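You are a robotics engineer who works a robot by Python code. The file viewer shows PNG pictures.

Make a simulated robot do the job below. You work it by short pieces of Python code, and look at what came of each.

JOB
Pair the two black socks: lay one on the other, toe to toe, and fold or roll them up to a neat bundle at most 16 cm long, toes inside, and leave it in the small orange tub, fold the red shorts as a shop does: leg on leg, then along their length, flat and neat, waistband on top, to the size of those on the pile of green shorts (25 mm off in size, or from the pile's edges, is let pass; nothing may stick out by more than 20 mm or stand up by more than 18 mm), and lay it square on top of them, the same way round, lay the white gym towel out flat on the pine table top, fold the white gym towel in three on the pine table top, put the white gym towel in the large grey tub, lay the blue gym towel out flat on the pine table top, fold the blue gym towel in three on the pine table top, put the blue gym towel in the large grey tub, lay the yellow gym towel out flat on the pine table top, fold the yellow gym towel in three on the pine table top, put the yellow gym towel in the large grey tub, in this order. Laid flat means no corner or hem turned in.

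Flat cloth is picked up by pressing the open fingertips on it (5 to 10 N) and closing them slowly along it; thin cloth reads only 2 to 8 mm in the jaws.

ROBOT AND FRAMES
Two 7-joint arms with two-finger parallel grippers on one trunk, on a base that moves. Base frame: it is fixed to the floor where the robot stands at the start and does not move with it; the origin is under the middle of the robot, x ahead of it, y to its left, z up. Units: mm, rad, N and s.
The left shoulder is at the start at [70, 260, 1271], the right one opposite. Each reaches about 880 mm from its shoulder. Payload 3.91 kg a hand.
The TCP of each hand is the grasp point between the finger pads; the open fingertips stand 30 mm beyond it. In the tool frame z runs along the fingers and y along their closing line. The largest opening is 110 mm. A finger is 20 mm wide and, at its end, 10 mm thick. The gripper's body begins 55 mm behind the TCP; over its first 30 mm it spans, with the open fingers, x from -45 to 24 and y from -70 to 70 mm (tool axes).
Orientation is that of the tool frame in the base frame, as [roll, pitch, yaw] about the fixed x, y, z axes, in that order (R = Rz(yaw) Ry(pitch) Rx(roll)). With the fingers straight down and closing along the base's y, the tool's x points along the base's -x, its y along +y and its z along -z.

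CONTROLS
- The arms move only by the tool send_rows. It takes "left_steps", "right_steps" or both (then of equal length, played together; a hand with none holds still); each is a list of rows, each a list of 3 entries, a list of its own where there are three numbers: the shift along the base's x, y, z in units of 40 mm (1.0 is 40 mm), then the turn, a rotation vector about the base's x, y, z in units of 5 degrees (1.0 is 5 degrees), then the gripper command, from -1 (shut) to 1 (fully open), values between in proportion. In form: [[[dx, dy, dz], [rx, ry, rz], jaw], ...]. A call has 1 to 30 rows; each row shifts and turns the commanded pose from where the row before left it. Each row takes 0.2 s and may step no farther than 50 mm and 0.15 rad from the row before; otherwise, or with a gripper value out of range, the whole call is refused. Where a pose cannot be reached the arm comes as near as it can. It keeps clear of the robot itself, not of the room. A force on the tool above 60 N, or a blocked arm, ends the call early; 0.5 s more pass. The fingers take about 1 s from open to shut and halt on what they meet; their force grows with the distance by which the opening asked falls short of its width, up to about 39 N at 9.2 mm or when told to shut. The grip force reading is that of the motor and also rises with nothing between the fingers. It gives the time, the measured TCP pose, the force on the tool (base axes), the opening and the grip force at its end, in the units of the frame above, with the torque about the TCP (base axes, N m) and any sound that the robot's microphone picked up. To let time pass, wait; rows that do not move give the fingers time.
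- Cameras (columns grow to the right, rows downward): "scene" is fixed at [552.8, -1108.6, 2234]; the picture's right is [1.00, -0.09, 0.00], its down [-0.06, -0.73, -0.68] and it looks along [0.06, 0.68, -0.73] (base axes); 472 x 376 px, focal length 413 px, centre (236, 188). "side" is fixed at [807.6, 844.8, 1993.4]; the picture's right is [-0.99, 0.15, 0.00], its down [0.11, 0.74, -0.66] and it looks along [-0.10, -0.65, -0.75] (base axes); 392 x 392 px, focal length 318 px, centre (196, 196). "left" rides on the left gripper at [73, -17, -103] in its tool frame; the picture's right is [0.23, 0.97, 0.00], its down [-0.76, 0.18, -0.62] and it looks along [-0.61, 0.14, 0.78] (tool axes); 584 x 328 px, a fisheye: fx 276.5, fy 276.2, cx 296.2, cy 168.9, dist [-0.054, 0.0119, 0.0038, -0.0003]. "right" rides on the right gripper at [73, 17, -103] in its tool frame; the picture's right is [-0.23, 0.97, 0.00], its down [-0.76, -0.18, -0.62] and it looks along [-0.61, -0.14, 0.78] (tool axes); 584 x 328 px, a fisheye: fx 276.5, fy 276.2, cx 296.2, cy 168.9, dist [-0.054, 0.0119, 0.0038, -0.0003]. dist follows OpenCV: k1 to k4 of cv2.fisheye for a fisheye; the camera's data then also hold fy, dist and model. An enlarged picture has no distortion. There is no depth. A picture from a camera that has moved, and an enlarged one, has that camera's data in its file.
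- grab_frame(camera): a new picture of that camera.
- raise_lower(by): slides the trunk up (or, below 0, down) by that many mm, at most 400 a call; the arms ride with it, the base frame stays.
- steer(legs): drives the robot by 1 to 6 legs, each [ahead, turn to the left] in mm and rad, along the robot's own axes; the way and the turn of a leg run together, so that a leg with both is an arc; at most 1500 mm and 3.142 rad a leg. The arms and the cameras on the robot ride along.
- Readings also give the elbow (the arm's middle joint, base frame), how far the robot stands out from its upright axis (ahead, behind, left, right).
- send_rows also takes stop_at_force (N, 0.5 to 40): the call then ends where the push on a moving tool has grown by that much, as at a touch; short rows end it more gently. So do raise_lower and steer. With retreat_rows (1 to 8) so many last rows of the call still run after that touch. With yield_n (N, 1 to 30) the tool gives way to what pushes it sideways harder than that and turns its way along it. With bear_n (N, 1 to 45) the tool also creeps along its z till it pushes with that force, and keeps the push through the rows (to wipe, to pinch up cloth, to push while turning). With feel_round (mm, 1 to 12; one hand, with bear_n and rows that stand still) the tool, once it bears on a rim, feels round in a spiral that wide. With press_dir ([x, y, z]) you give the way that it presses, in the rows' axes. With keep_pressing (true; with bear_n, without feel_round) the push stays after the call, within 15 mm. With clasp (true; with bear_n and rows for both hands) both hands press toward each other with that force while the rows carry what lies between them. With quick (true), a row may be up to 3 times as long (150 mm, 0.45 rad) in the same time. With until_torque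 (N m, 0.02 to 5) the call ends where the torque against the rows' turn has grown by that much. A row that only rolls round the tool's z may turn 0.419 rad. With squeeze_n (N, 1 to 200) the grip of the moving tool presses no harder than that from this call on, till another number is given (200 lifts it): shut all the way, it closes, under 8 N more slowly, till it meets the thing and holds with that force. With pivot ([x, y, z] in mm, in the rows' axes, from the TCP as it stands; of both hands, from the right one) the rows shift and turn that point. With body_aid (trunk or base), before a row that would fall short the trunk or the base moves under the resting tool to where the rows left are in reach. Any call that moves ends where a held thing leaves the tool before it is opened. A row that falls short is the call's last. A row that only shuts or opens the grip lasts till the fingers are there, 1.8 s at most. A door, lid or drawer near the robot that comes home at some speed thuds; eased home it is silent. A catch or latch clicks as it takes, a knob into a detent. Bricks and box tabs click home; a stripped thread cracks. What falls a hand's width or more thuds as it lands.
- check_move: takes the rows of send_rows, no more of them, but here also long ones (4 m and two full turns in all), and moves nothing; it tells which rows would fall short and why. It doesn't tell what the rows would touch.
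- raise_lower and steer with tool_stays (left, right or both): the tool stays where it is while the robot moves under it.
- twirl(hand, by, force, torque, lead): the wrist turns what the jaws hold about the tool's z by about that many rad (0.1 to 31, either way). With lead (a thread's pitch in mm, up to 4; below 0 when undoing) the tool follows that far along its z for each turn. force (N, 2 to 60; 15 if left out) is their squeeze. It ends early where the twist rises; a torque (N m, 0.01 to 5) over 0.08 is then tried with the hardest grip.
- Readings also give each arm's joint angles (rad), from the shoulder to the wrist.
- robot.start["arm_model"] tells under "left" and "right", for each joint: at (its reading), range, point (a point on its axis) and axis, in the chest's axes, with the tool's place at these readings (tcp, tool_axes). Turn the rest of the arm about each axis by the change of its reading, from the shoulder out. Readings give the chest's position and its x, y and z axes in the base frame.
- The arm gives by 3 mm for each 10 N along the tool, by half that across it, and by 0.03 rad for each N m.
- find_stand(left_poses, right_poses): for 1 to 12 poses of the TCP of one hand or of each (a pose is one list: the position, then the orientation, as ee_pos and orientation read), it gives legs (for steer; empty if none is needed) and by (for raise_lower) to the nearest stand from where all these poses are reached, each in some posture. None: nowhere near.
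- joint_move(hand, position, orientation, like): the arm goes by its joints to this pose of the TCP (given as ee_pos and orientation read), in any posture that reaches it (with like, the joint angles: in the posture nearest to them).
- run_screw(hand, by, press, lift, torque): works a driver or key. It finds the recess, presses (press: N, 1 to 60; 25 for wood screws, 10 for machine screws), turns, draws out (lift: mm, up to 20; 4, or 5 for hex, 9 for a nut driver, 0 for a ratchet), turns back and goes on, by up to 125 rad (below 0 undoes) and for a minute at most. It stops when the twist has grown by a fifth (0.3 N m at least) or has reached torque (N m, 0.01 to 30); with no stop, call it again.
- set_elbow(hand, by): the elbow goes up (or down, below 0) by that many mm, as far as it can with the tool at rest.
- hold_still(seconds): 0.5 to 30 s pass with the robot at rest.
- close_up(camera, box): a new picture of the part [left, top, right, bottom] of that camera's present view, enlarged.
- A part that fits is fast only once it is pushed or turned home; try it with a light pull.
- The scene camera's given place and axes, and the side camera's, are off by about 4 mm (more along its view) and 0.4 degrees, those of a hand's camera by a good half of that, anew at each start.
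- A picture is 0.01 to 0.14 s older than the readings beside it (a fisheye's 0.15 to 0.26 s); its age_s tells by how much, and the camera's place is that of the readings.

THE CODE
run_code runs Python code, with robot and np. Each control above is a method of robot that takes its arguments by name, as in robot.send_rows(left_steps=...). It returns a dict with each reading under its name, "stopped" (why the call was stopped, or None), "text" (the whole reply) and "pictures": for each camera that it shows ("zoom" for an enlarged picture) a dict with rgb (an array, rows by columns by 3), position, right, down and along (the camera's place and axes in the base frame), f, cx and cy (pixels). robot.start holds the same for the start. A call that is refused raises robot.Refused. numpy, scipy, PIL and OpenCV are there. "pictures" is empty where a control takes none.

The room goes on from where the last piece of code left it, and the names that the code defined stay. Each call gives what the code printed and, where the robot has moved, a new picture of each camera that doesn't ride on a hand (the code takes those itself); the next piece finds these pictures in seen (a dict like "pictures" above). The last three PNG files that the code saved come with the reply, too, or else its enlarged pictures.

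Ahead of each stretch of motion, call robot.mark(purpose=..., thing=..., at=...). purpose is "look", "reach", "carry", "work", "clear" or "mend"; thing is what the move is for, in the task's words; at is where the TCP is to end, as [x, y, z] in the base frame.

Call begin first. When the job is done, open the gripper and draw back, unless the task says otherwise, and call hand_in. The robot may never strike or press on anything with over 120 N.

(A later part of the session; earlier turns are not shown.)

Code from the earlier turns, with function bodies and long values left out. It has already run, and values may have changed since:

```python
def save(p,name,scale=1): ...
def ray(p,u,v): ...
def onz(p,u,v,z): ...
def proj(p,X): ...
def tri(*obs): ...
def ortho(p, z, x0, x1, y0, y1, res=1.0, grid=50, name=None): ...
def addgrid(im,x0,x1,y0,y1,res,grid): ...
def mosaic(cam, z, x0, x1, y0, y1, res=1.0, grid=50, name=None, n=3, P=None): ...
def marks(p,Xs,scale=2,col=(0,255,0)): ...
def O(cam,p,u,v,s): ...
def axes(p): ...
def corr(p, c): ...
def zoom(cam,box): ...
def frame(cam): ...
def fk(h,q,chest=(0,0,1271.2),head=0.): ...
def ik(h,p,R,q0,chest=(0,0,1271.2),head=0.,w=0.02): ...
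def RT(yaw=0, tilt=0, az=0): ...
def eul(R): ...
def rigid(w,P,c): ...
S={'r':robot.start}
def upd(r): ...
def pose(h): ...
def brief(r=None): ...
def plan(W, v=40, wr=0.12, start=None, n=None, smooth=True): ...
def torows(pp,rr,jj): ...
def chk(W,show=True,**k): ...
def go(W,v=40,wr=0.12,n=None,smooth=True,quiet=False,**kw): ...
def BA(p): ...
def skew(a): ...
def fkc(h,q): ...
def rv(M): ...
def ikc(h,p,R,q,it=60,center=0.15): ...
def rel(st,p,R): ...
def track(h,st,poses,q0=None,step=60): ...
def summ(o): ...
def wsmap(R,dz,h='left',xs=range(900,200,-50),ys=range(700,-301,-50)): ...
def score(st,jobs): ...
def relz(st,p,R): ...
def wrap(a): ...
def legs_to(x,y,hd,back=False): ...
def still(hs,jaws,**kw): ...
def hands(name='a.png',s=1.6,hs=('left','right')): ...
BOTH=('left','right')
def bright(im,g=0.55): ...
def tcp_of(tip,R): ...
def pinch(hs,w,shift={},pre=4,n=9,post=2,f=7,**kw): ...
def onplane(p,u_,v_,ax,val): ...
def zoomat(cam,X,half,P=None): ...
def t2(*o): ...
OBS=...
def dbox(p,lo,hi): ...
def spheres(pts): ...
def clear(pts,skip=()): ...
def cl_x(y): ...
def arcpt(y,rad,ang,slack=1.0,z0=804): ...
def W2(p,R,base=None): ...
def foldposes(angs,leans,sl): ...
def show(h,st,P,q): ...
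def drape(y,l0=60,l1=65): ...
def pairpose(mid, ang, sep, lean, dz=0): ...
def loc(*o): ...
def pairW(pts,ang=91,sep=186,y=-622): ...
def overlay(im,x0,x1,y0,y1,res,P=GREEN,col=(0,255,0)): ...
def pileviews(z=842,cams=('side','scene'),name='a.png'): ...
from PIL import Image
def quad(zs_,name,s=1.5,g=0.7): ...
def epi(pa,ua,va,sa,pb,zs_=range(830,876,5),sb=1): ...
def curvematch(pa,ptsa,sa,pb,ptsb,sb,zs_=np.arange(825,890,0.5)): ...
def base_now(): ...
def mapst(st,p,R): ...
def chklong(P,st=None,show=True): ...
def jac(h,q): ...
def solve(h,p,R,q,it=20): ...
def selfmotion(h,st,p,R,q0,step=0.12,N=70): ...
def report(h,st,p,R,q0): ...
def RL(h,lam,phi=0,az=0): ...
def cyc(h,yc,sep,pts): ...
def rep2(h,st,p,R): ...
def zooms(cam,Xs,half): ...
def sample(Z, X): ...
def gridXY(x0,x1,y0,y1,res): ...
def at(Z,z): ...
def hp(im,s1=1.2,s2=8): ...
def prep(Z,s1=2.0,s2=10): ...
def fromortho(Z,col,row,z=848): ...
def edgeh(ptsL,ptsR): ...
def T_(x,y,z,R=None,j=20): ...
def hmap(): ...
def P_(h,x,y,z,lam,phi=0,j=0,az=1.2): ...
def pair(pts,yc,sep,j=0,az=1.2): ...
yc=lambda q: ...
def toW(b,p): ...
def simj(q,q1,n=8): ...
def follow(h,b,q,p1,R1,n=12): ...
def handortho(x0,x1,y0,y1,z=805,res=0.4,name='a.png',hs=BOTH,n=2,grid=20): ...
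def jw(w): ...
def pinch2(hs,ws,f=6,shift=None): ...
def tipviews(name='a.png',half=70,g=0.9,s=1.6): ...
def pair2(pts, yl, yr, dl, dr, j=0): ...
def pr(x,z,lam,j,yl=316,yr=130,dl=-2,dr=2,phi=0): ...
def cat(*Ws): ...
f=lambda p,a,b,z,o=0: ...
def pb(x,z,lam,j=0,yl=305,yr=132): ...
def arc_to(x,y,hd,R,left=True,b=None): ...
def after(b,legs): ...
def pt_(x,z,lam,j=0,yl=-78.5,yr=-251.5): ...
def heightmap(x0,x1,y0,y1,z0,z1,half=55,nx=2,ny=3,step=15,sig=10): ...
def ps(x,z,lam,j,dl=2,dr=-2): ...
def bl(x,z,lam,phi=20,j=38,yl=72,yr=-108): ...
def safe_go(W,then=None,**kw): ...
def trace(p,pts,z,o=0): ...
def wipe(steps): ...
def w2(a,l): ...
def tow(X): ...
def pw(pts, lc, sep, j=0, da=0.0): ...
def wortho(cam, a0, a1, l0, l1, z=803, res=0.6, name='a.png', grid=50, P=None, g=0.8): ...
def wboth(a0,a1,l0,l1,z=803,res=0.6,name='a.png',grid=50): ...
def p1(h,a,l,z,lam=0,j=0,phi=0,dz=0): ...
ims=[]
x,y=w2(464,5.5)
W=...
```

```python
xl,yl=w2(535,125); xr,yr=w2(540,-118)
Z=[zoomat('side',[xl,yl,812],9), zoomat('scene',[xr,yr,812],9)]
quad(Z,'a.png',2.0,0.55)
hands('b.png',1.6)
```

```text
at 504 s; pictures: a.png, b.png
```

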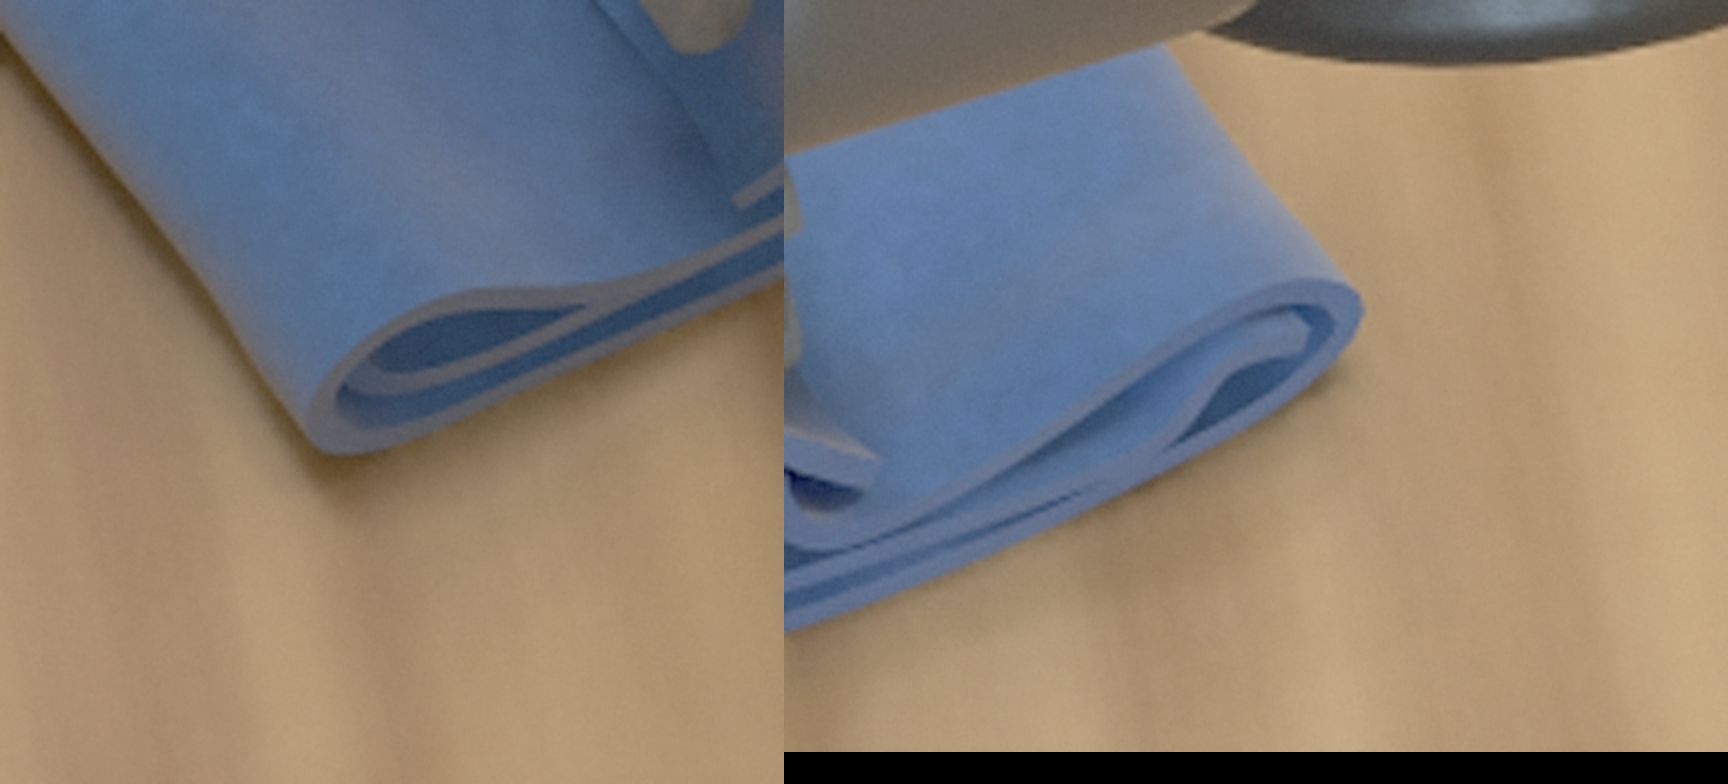

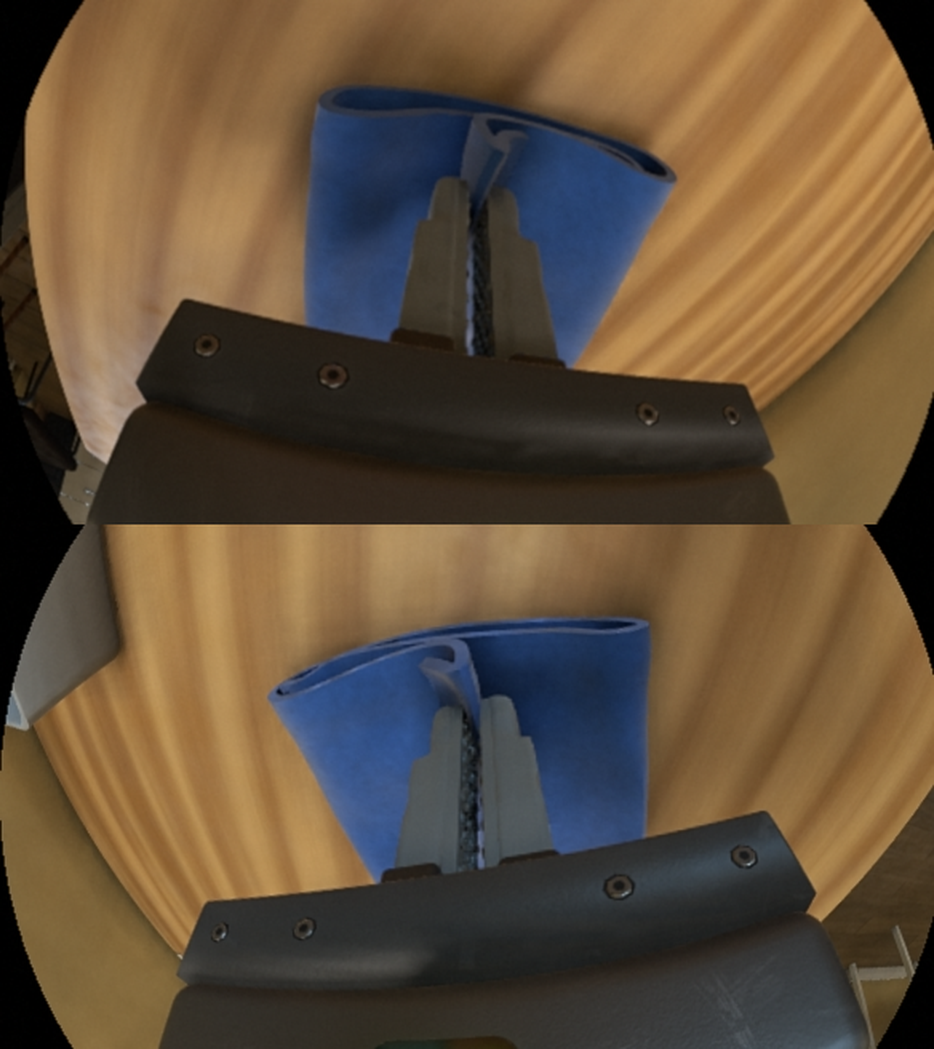

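```python
x,y=w2(480,5.5)
robot.mark(purpose="work",thing="blue gym towel",at=[float(x),float(y),859])
W=cat(pw([(483,852,8)],5.5,192,da=12),pw([(486,842,8),(483,829,9)],5.5,191,da=18))
r=safe_go(W,n=[3,2,2])
wboth(340,720,-160,170,z=812,res=0.45,name='b.png')
xl,yl=w2(545,125); xr,yr=w2(545,-118)
Z=[zoomat('side',[xl,yl,812],9), zoomat('scene',[xr,yr,812],9)]
quad(Z,'a.png',1.8,0.55)
```

```text
t 506.1 stopped: None | base [207.1, -116.5, 0.38] chest z 1247.6
  left [622.8, 158.8, 859.4] [ 1.711e+02 -1.000e-01  1.063e+02] F [-0.1, -0.1, 0.5] w 4.4 gf 23.4 elb [504.0, 338.0, 1232.0] q [ 1.57  0.22 -2.05  1.8  -1.09 -0.26  1.46]
  right [675.8, -25.1, 858.6] [-1.711e+02 -1.000e-01 -7.360e+01] F [-0.3, 0.3, 0.3] w 4.2 gf 31.9 elb [732.0, -225.0, 1223.0] q [ 1.54  0.15 -2.01  1.82 -1.17 -0.29  1.74]
  >> left joints allow a turn about the tool's z of: [4.538, -1.571] | right joints allow a turn about the tool's z of: [1.222, -4.887] | stops so far: 2
  off: {'left': [0.8, 0.3, 0.8], 'right': [-0.4, 0.5, -0.0]} 7 rows
at 506 s; pictures: scene, side, b.png, a.png
```

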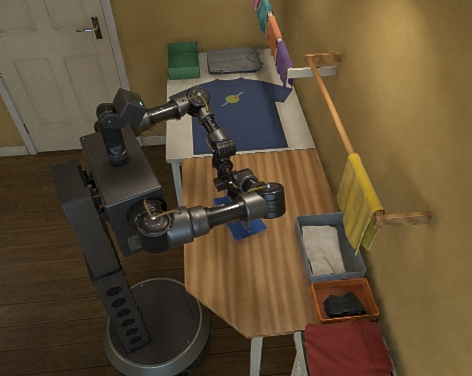

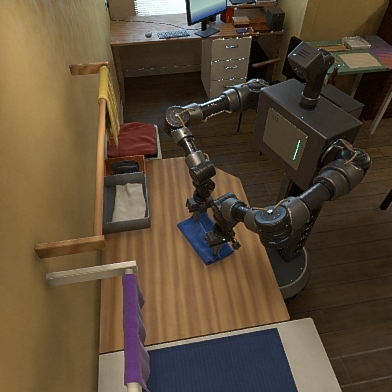

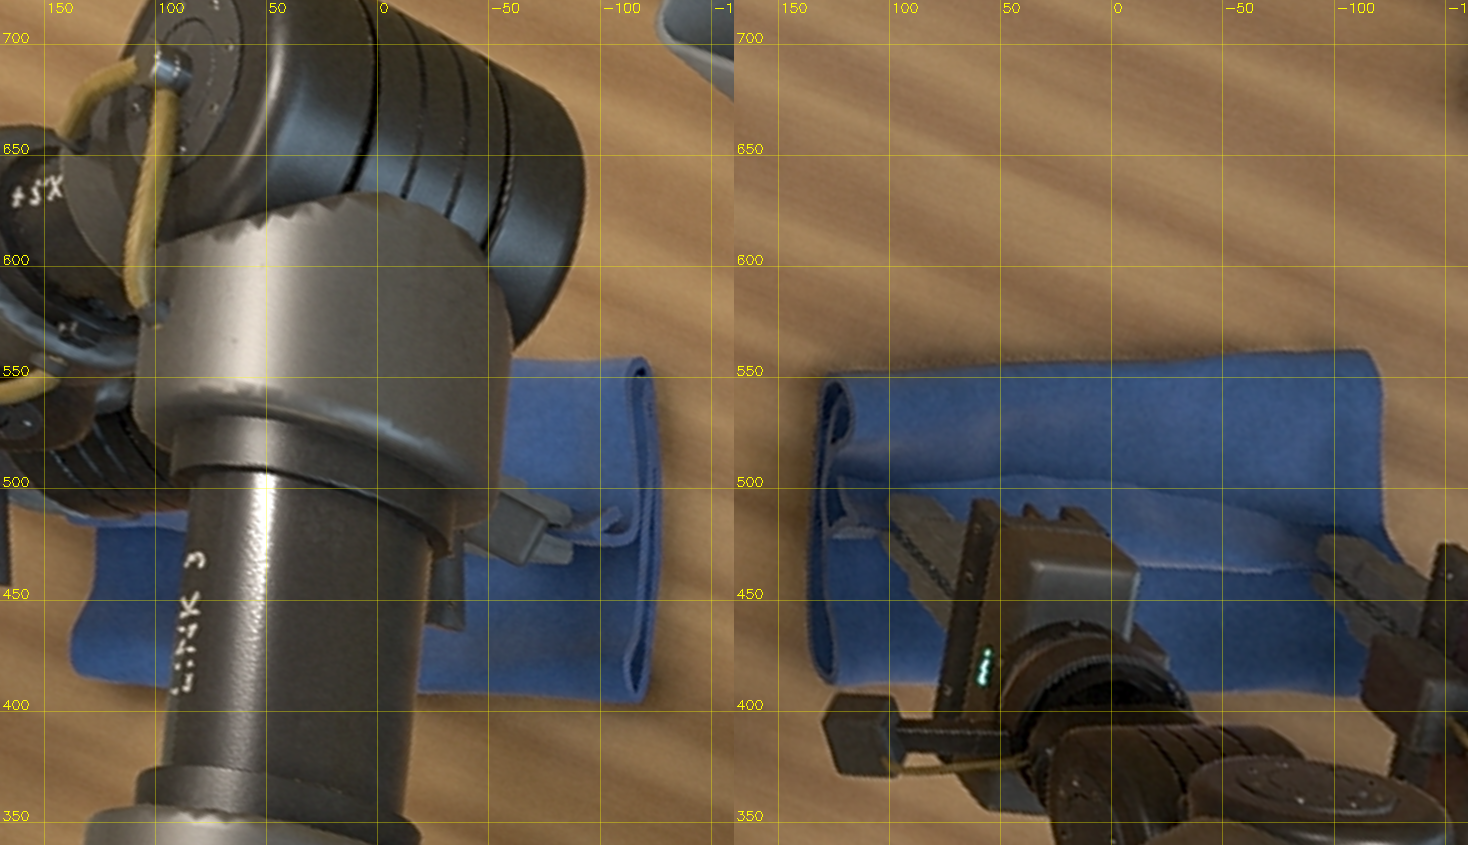

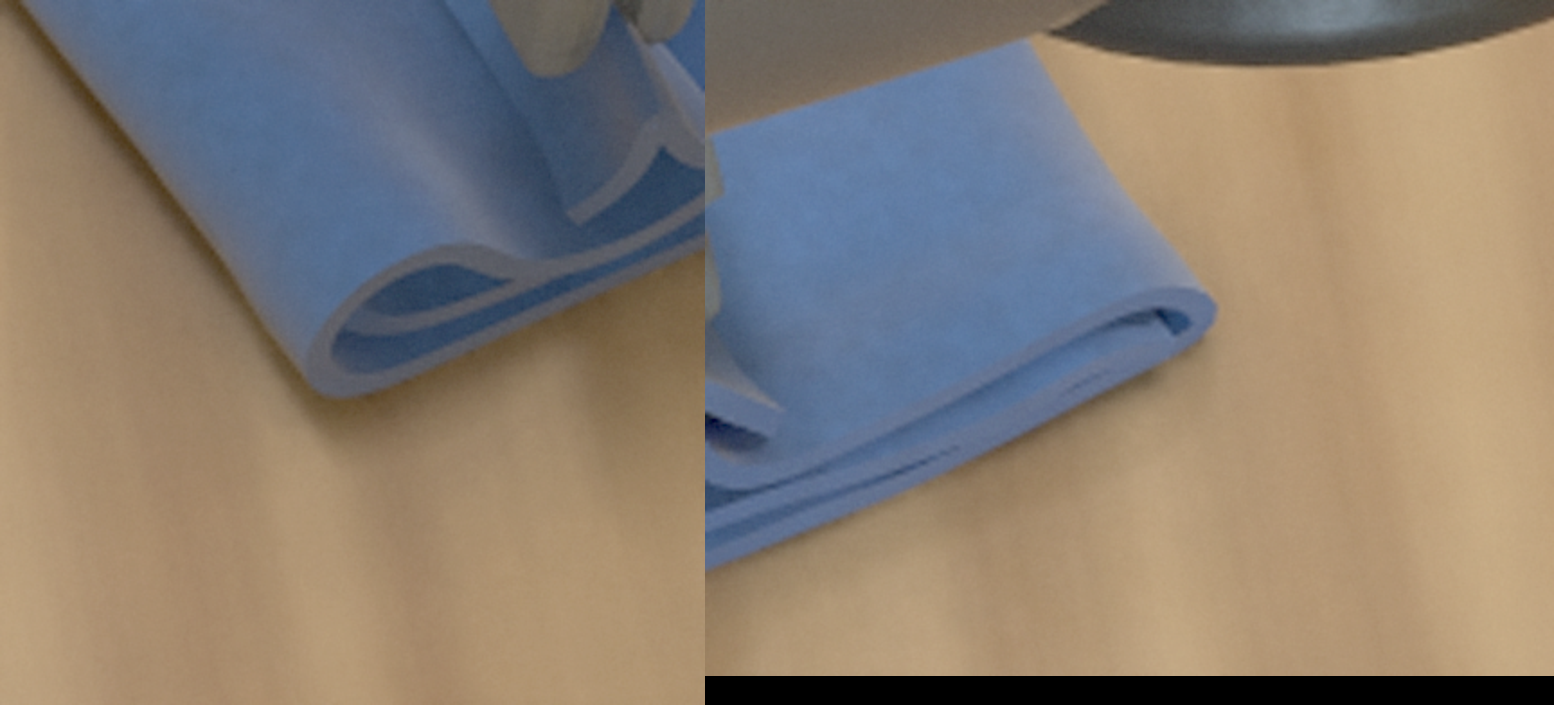

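```python
x,y=w2(445,5.5)
robot.mark(purpose="clear",thing="blue gym towel",at=[float(x),float(y),890])
W=cat(pw([(479,830,9,0,0)],5.5,191,da=12),pw([(475,831,7,0,30),(468,833,3,0,76),(440,840,2,0,76),(446,868,4,0,60)],5.5,188,da=10))
r=go(W,n=[1,2,4,3,2],smooth=False)
wboth(340,640,-160,170,z=812,res=0.42,name='b.png')
hands('a.png',1.6)
```

```text
t 508.9 stopped: None | base [207.1, -116.5, 0.38] chest z 1247.8
  left [587.3, 141.9, 898.0] [1.759e+02 1.000e-01 1.087e+02] F [-0.1, -0.2, -0.1] w 59.5 gf 0.0 elb [504.0, 340.0, 1259.0] q [ 1.64  0.23 -2.    1.95 -1.17 -0.16  1.63]
  right [648.1, -36.0, 897.9] [-176.4    0.3  -71.3] F [-0.6, 0.2, 0.3] w 59.8 gf 0.1 elb [735.0, -233.0, 1252.0] q [ 1.61  0.18 -1.96  1.94 -1.21 -0.16  1.79]
  >> left joints allow a turn about the tool's z of: [4.712, -1.396] | right joints allow a turn about the tool's z of: [1.222, -4.887] | stops so far: 2
  off: {'left': [0.3, -0.6, 0.1], 'right': [0.6, -0.2, -0.0]} 12 rows
at 509 s; pictures: scene, side, b.png, a.png
```

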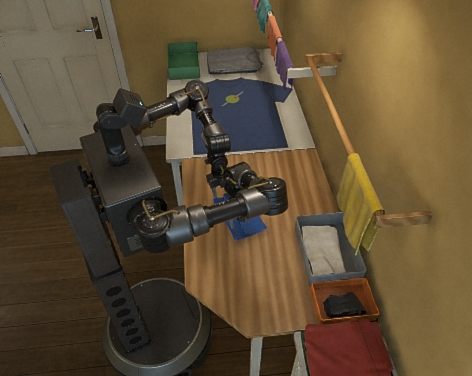

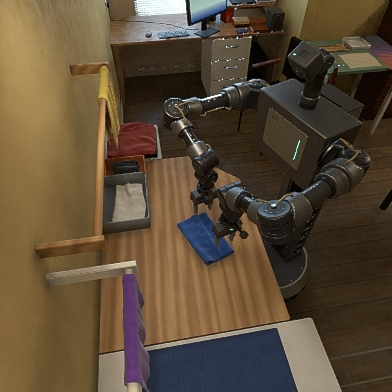

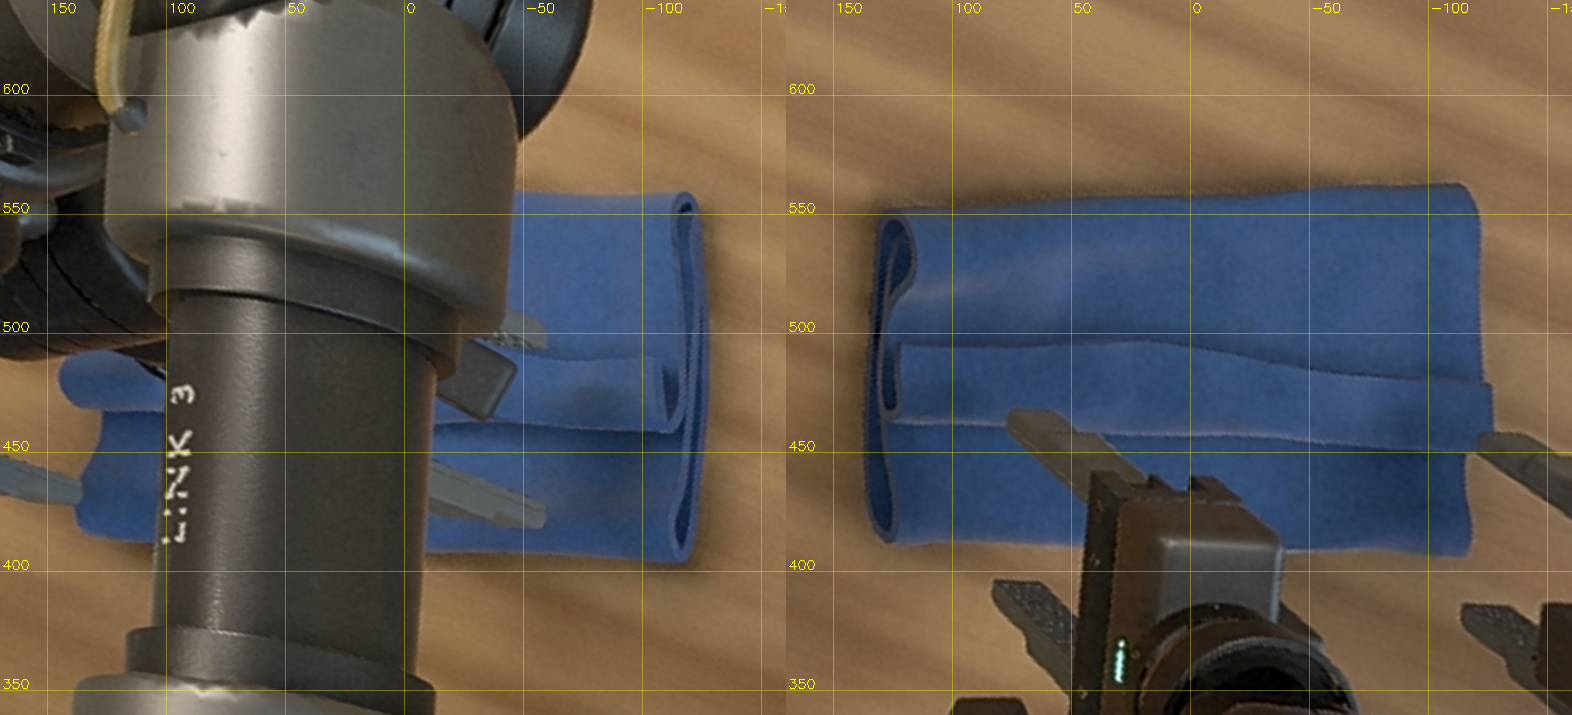

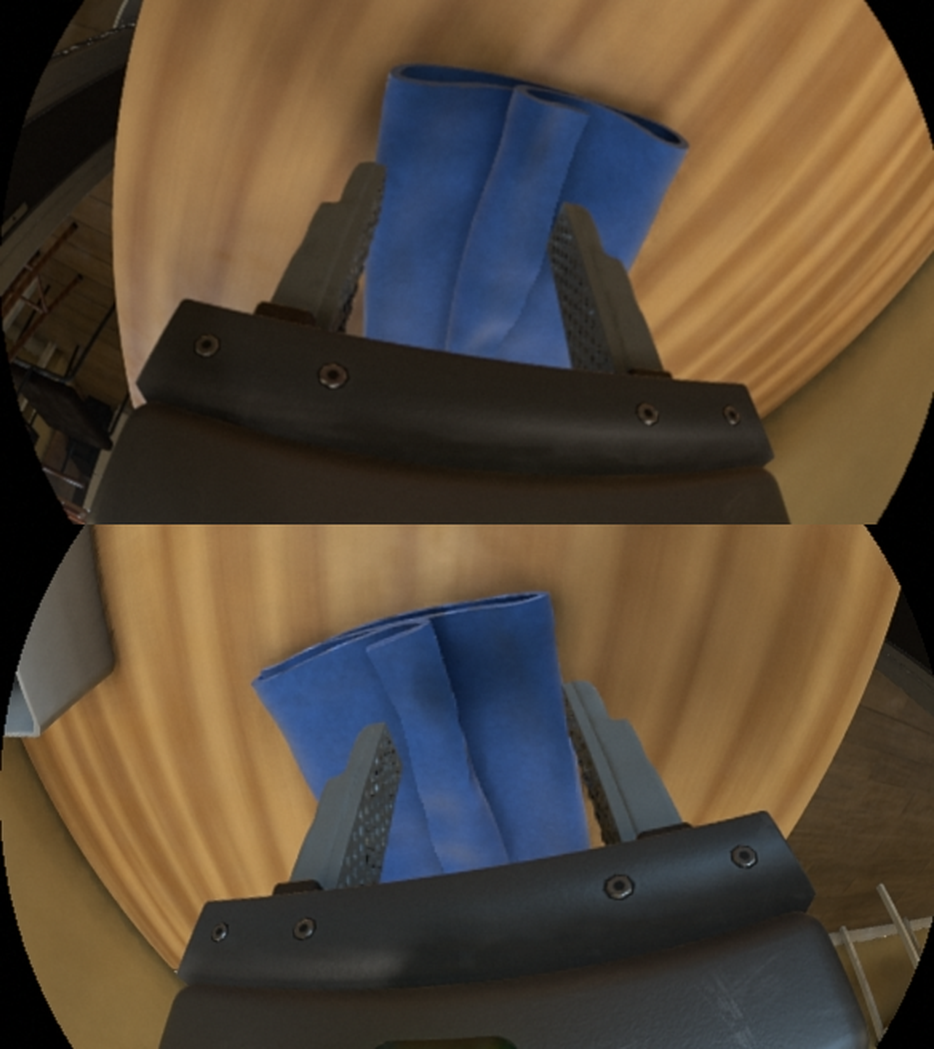

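```python
xl,yl=w2(490,122); xr,yr=w2(480,-112)
Z=[zoomat('left',[xl,yl,818],30), zoomat('side',[xl,yl,818],8)]
print(quad(Z,'a.png',1.5,0.5))
Z2=[zoomat('right',[xr,yr,818],30), zoomat('scene',[xr,yr,818],8)]
print(quad(Z2,'b.png',1.5,0.5))
```

```text
[0, 876]
[0, 876]
at 509 s; pictures: a.png, b.png
```

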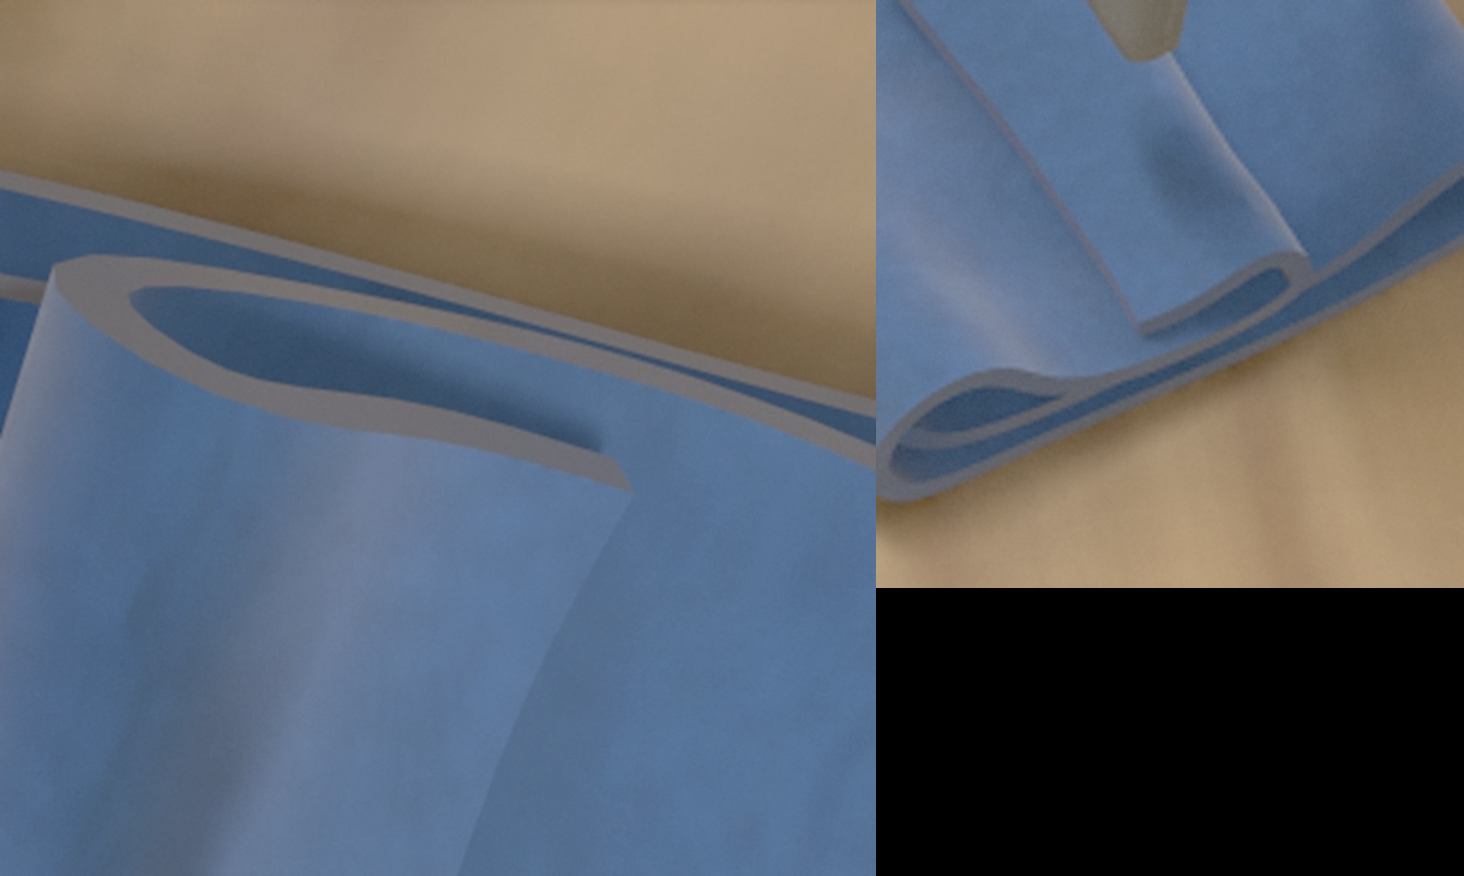

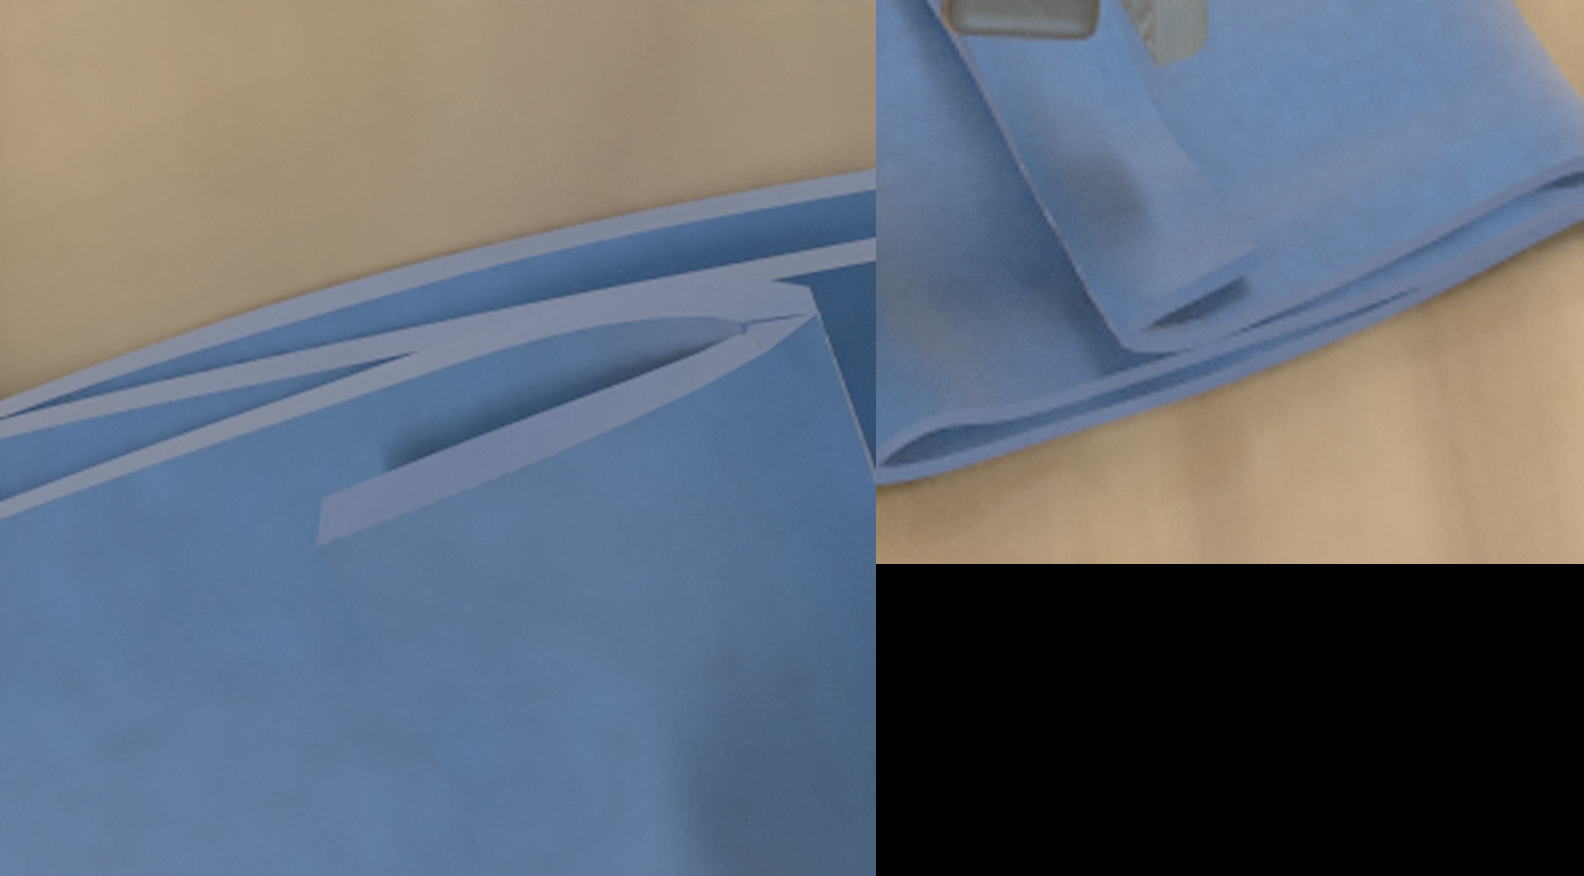

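```python
for X,e in (t2((Z[0],632,492,1.5),(Z[1],1140-876,322,1.5)), t2((Z2[0],318,545,1.5),(Z2[1],1255-876,247,1.5))):
    print(X,e,tow(X).round(0))
for zz in (822,826):
    X=onplane(Z[0],632/1.5,492/1.5,2,zz); print('L',zz,tow(X).round(1))
    X=onplane(Z2[0],318/1.5,545/1.5,2,zz); print('R',zz,tow(X).round(1))
ims=[]
for h,l0,l1 in (('left',20,150),('right',-140,-10)):
    ims.append(wortho(h,395,575,l0,l1,z=823,res=0.22,name=None,grid=10,P=frame(h),g=0.55))
Image.fromarray(np.hstack(ims)).save('a.png')
```

```text
[625. 186. 825.] [1.1 1.1] [500. 126.]
[699. -42. 828.] [0.9 0.9] [ 484. -113.]
L 822 [501.5 124.2]
R 822 [ 488.5 -111.6]
L 826 [499.9 125.3]
R 826 [ 486.8 -112.7]
at 509 s; pictures: a.png
```

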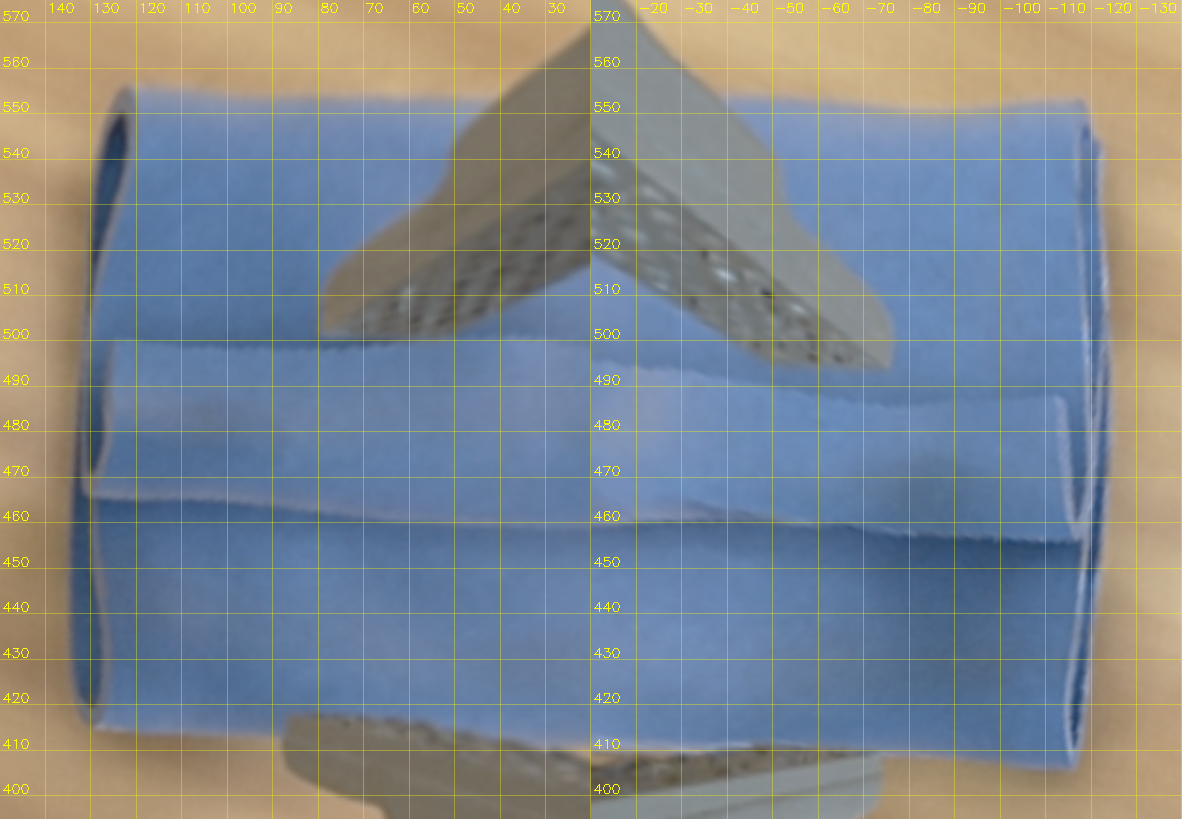

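```python
x,y=w2(392,7)
robot.mark(purpose="mend",thing="blue gym towel",at=[float(x),float(y),872])
W=cat(pw([(466,845,-10,0,70),(467,824,-10,0,70),(428,824,-10,0,70),(400,830,-10,0,70),(388,842,-8,0,70)],7,160,da=11))
r=safe_go(W,n=[3,2,5,4,2],smooth=False)
wboth(340,640,-160,170,z=815,res=0.42,name='b.png')
hands('a.png',1.6)
```

```text
t 512.5 stopped: None | base [207.1, -116.5, 0.38] chest z 1248.2
  left [544.2, 111.0, 871.7] [-172.4    0.   108.1] F [0.4, -0.9, 0.6] w 69.9 gf 0.1 elb [511.0, 327.0, 1229.0] q [ 1.55  0.19 -1.99  1.92 -1.17 -0.02  1.64]
  right [593.2, -41.8, 871.7] [172.4   0.  -72. ] F [-0.6, 0.3, 0.3] w 69.7 gf 0.0 elb [731.0, -224.0, 1218.0] q [ 1.52  0.15 -1.94  1.92 -1.2  -0.04  1.81]
  >> left joints allow a turn about the tool's z of: [4.712, -1.396] | right joints allow a turn about the tool's z of: [1.222, -4.887] | stops so far: 2
  off: {'left': [-0.0, -0.5, -0.0], 'right': [-0.2, -0.7, -0.0]} 16 rows
at 513 s; pictures: scene, side, b.png, a.png
```

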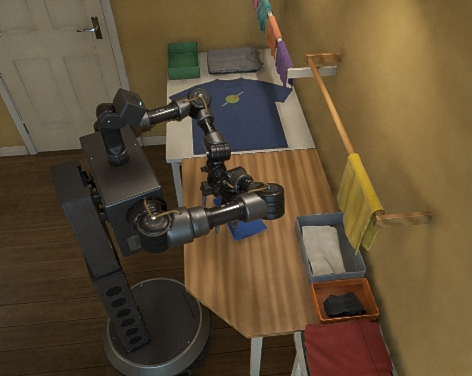

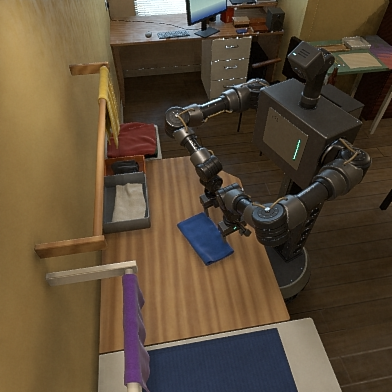

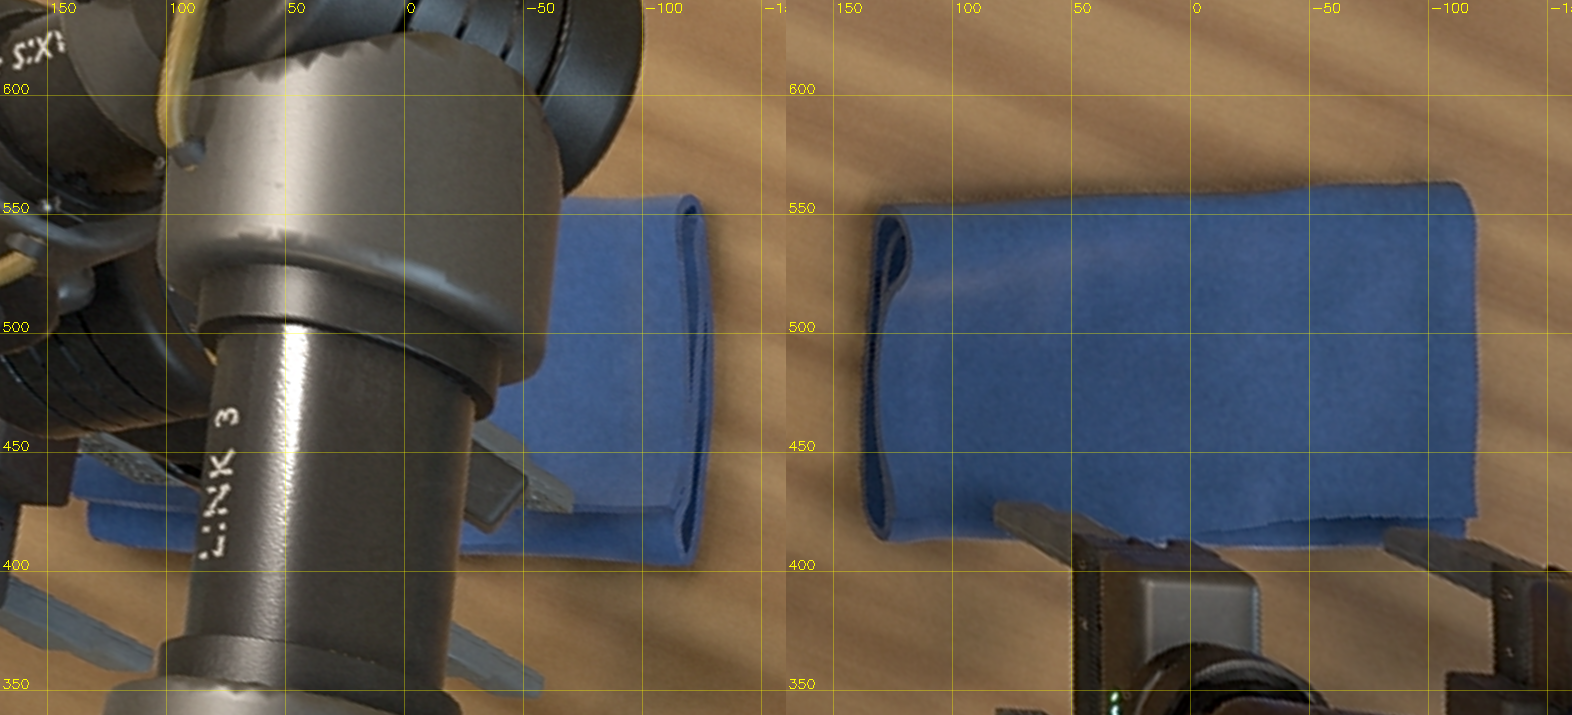

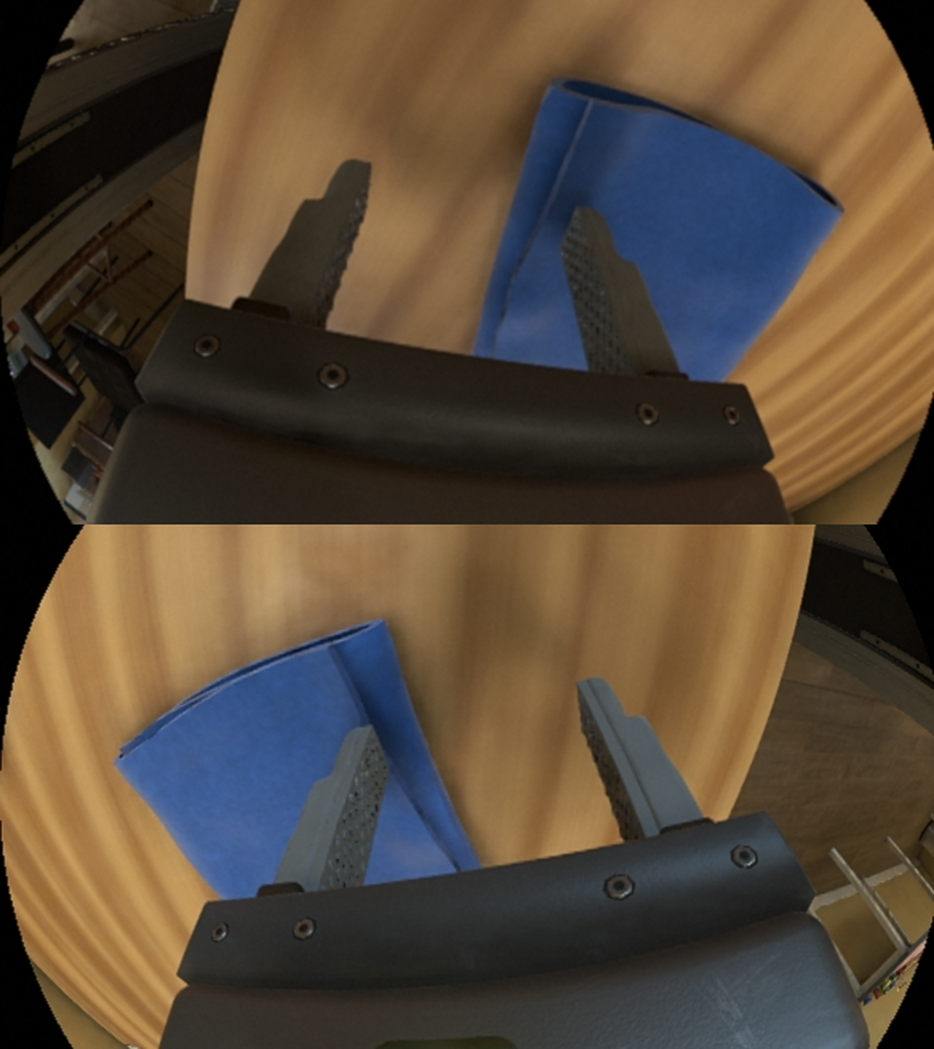

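```python
print(OBS)
b=base_now(); legs=[[137,-0.40]]; e=after(b,legs); print(e)
st=[e[0],e[1],e[2],1247]
def tubpath(dz):
    return [(930,1000+dz*0.6,42),(1010,955+dz,50),(1060,920+dz,50),(1062,900+dz,50),(1044,878+dz,45),(1004,858+dz,33),(975,846+dz,22),(975,824+dz,17)]
Wt=cat(*[pt_(x,z,l,0) for x,z,l in tubpath(20)])
chklong(Wt,st)
for h in BOTH:
    T=track(h,st,[(w[0],w[1]) for w in Wt[h]],q0=np.array(S['r'][h+'_joint angles']))
    for t in T: print(h,round(t['e'],1),t['m'].min().round(2),t['pts'][3:].round(0).tolist())
Z=[zoomat('scene',[1000,-166,830],38), zoomat('side',[1000,-166,830],34)]
quad(Z,'a.png',1.9,0.7)
```

```text
{'blue': ([955, -135, 1148], [1010, 92, 1378]), 'yellow': ([962, -420, 1148], [1015, -190, 1378]), 'purple': ([885, 465, 1172], [945, 700, 1305]), 'wbr': ([895, 432, 1262], [1110, 447, 1305]), 'br1': ([957, 396, 1338], [1110, 412, 1382]), 'br2': ([972, -447, 1338], [1130, -430, 1382]), 'rail': ([962, -440, 1345], [1005, 400, 1375])}
[ 3.40989804e+02 -9.21361354e+01 -2.00000000e-02]
every row is in reach
left 0.0 0.29 [[763.0, 94.0, 1384.0], [757.0, -96.0, 1248.0], [781.0, -82.0, 1175.0], [818.0, -81.0, 1135.0]]
left 0.0 0.29 [[790.0, 120.0, 1295.0], [827.0, -87.0, 1193.0], [840.0, -82.0, 1116.0], [882.0, -81.0, 1081.0]]
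left 0.0 0.36 [[794.0, 142.0, 1224.0], [882.0, -64.0, 1156.0], [890.0, -82.0, 1081.0], [932.0, -81.0, 1046.0]]
left 0.0 0.46 [[791.0, 150.0, 1193.0], [887.0, -55.0, 1134.0], [892.0, -82.0, 1061.0], [934.0, -81.0, 1026.0]]
left 0.0 0.43 [[788.0, 153.0, 1174.0], [887.0, -54.0, 1126.0], [887.0, -82.0, 1054.0], [926.0, -81.0, 1015.0]]
left 0.0 0.29 [[790.0, 143.0, 1189.0], [884.0, -65.0, 1138.0], [882.0, -81.0, 1063.0], [912.0, -80.0, 1016.0]]
left 0.0 0.31 [[793.0, 129.0, 1218.0], [885.0, -74.0, 1147.0], [891.0, -80.0, 1070.0], [911.0, -80.0, 1019.0]]
left 0.0 0.36 [[791.0, 115.0, 1212.0], [899.0, -76.0, 1131.0], [909.0, -80.0, 1054.0], [925.0, -80.0, 1002.0]]
right 0.0 0.37 [[752.0, -452.0, 1368.0], [775.0, -250.0, 1252.0], [785.0, -255.0, 1175.0], [821.0, -254.0, 1135.0]]
right 0.0 0.41 [[763.0, -479.0, 1275.0], [838.0, -274.0, 1191.0], [843.0, -255.0, 1116.0], [885.0, -254.0, 1081.0]]
right 0.0 0.6 [[761.0, -482.0, 1214.0], [881.0, -291.0, 1149.0], [893.0, -255.0, 1081.0], [935.0, -254.0, 1046.0]]
right 0.0 0.74 [[757.0, -484.0, 1189.0], [882.0, -297.0, 1125.0], [895.0, -255.0, 1061.0], [937.0, -254.0, 1026.0]]
right 0.0 0.64 [[755.0, -483.0, 1175.0], [881.0, -294.0, 1120.0], [890.0, -255.0, 1053.0], [929.0, -254.0, 1015.0]]
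right 0.0 0.42 [[761.0, -472.0, 1189.0], [884.0, -280.0, 1136.0], [886.0, -254.0, 1062.0], [916.0, -253.0, 1016.0]]
right 0.0 0.39 [[771.0, -454.0, 1219.0], [890.0, -266.0, 1146.0], [894.0, -253.0, 1070.0], [915.0, -253.0, 1019.0]]
right 0.0 0.43 [[775.0, -436.0, 1217.0], [905.0, -262.0, 1131.0], [912.0, -253.0, 1054.0], [929.0, -252.0, 1002.0]]
at 513 s; pictures: scene, side, a.png
```

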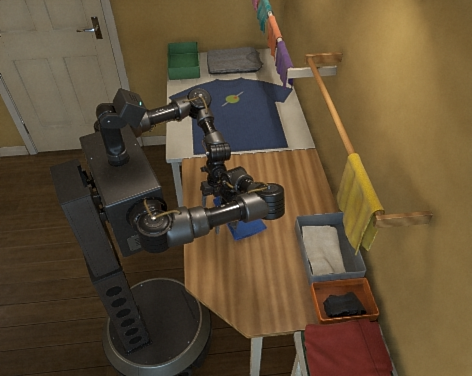

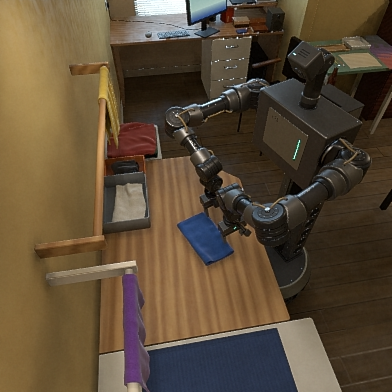

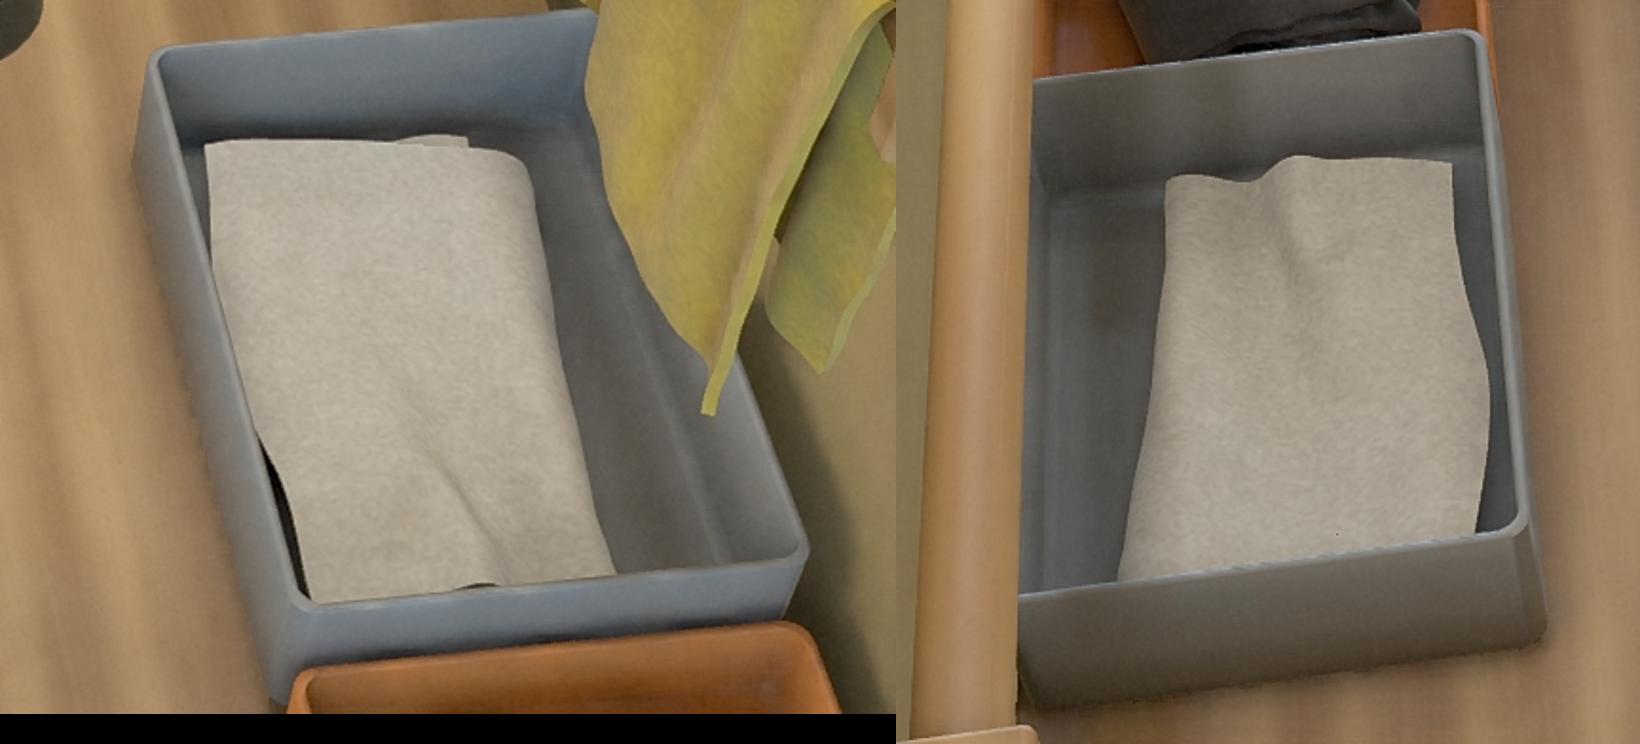

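```python
x,y=w2(448,6.5)
robot.mark(purpose="reach",thing="blue gym towel",at=[float(x),float(y),846])
W=pw([(420,856,0,0,60),(451,845,5,0,54),(451,816,5,0,54)],6.5,174,da=5.5)
r=safe_go(W,n=[2,2,3],quiet=True)
pinch2(BOTH,[54,54,54,45,36,27,0,0],f=8)
tipviews('a.png',85,s=1.4,g=0.65)
```

```text
t 518.6 stopped: None | base [207.1, -116.5, 0.38] chest z 1248.2
  left [592.1, 136.9, 842.5] [175.2   0.3 109.7] F [-0.5, -3.2, 9.4] w 13.0 gf 38.2 elb [508.0, 329.0, 1214.0] q [ 1.52  0.2  -2.04  1.83 -1.11 -0.26  1.57]
  right [650.8, -25.2, 838.9] [-174.8    0.2  -70.1] F [-1.2, 1.8, 7.5] w 10.7 gf 38.4 elb [728.0, -222.0, 1201.0] q [ 1.48  0.14 -2.    1.8  -1.16 -0.27  1.67]
  >> left joints allow a turn about the tool's z of: [4.712, -1.396] | right joints allow a turn about the tool's z of: [1.396, -4.887] | stops so far: 2
at 519 s; pictures: scene, side, a.png
```

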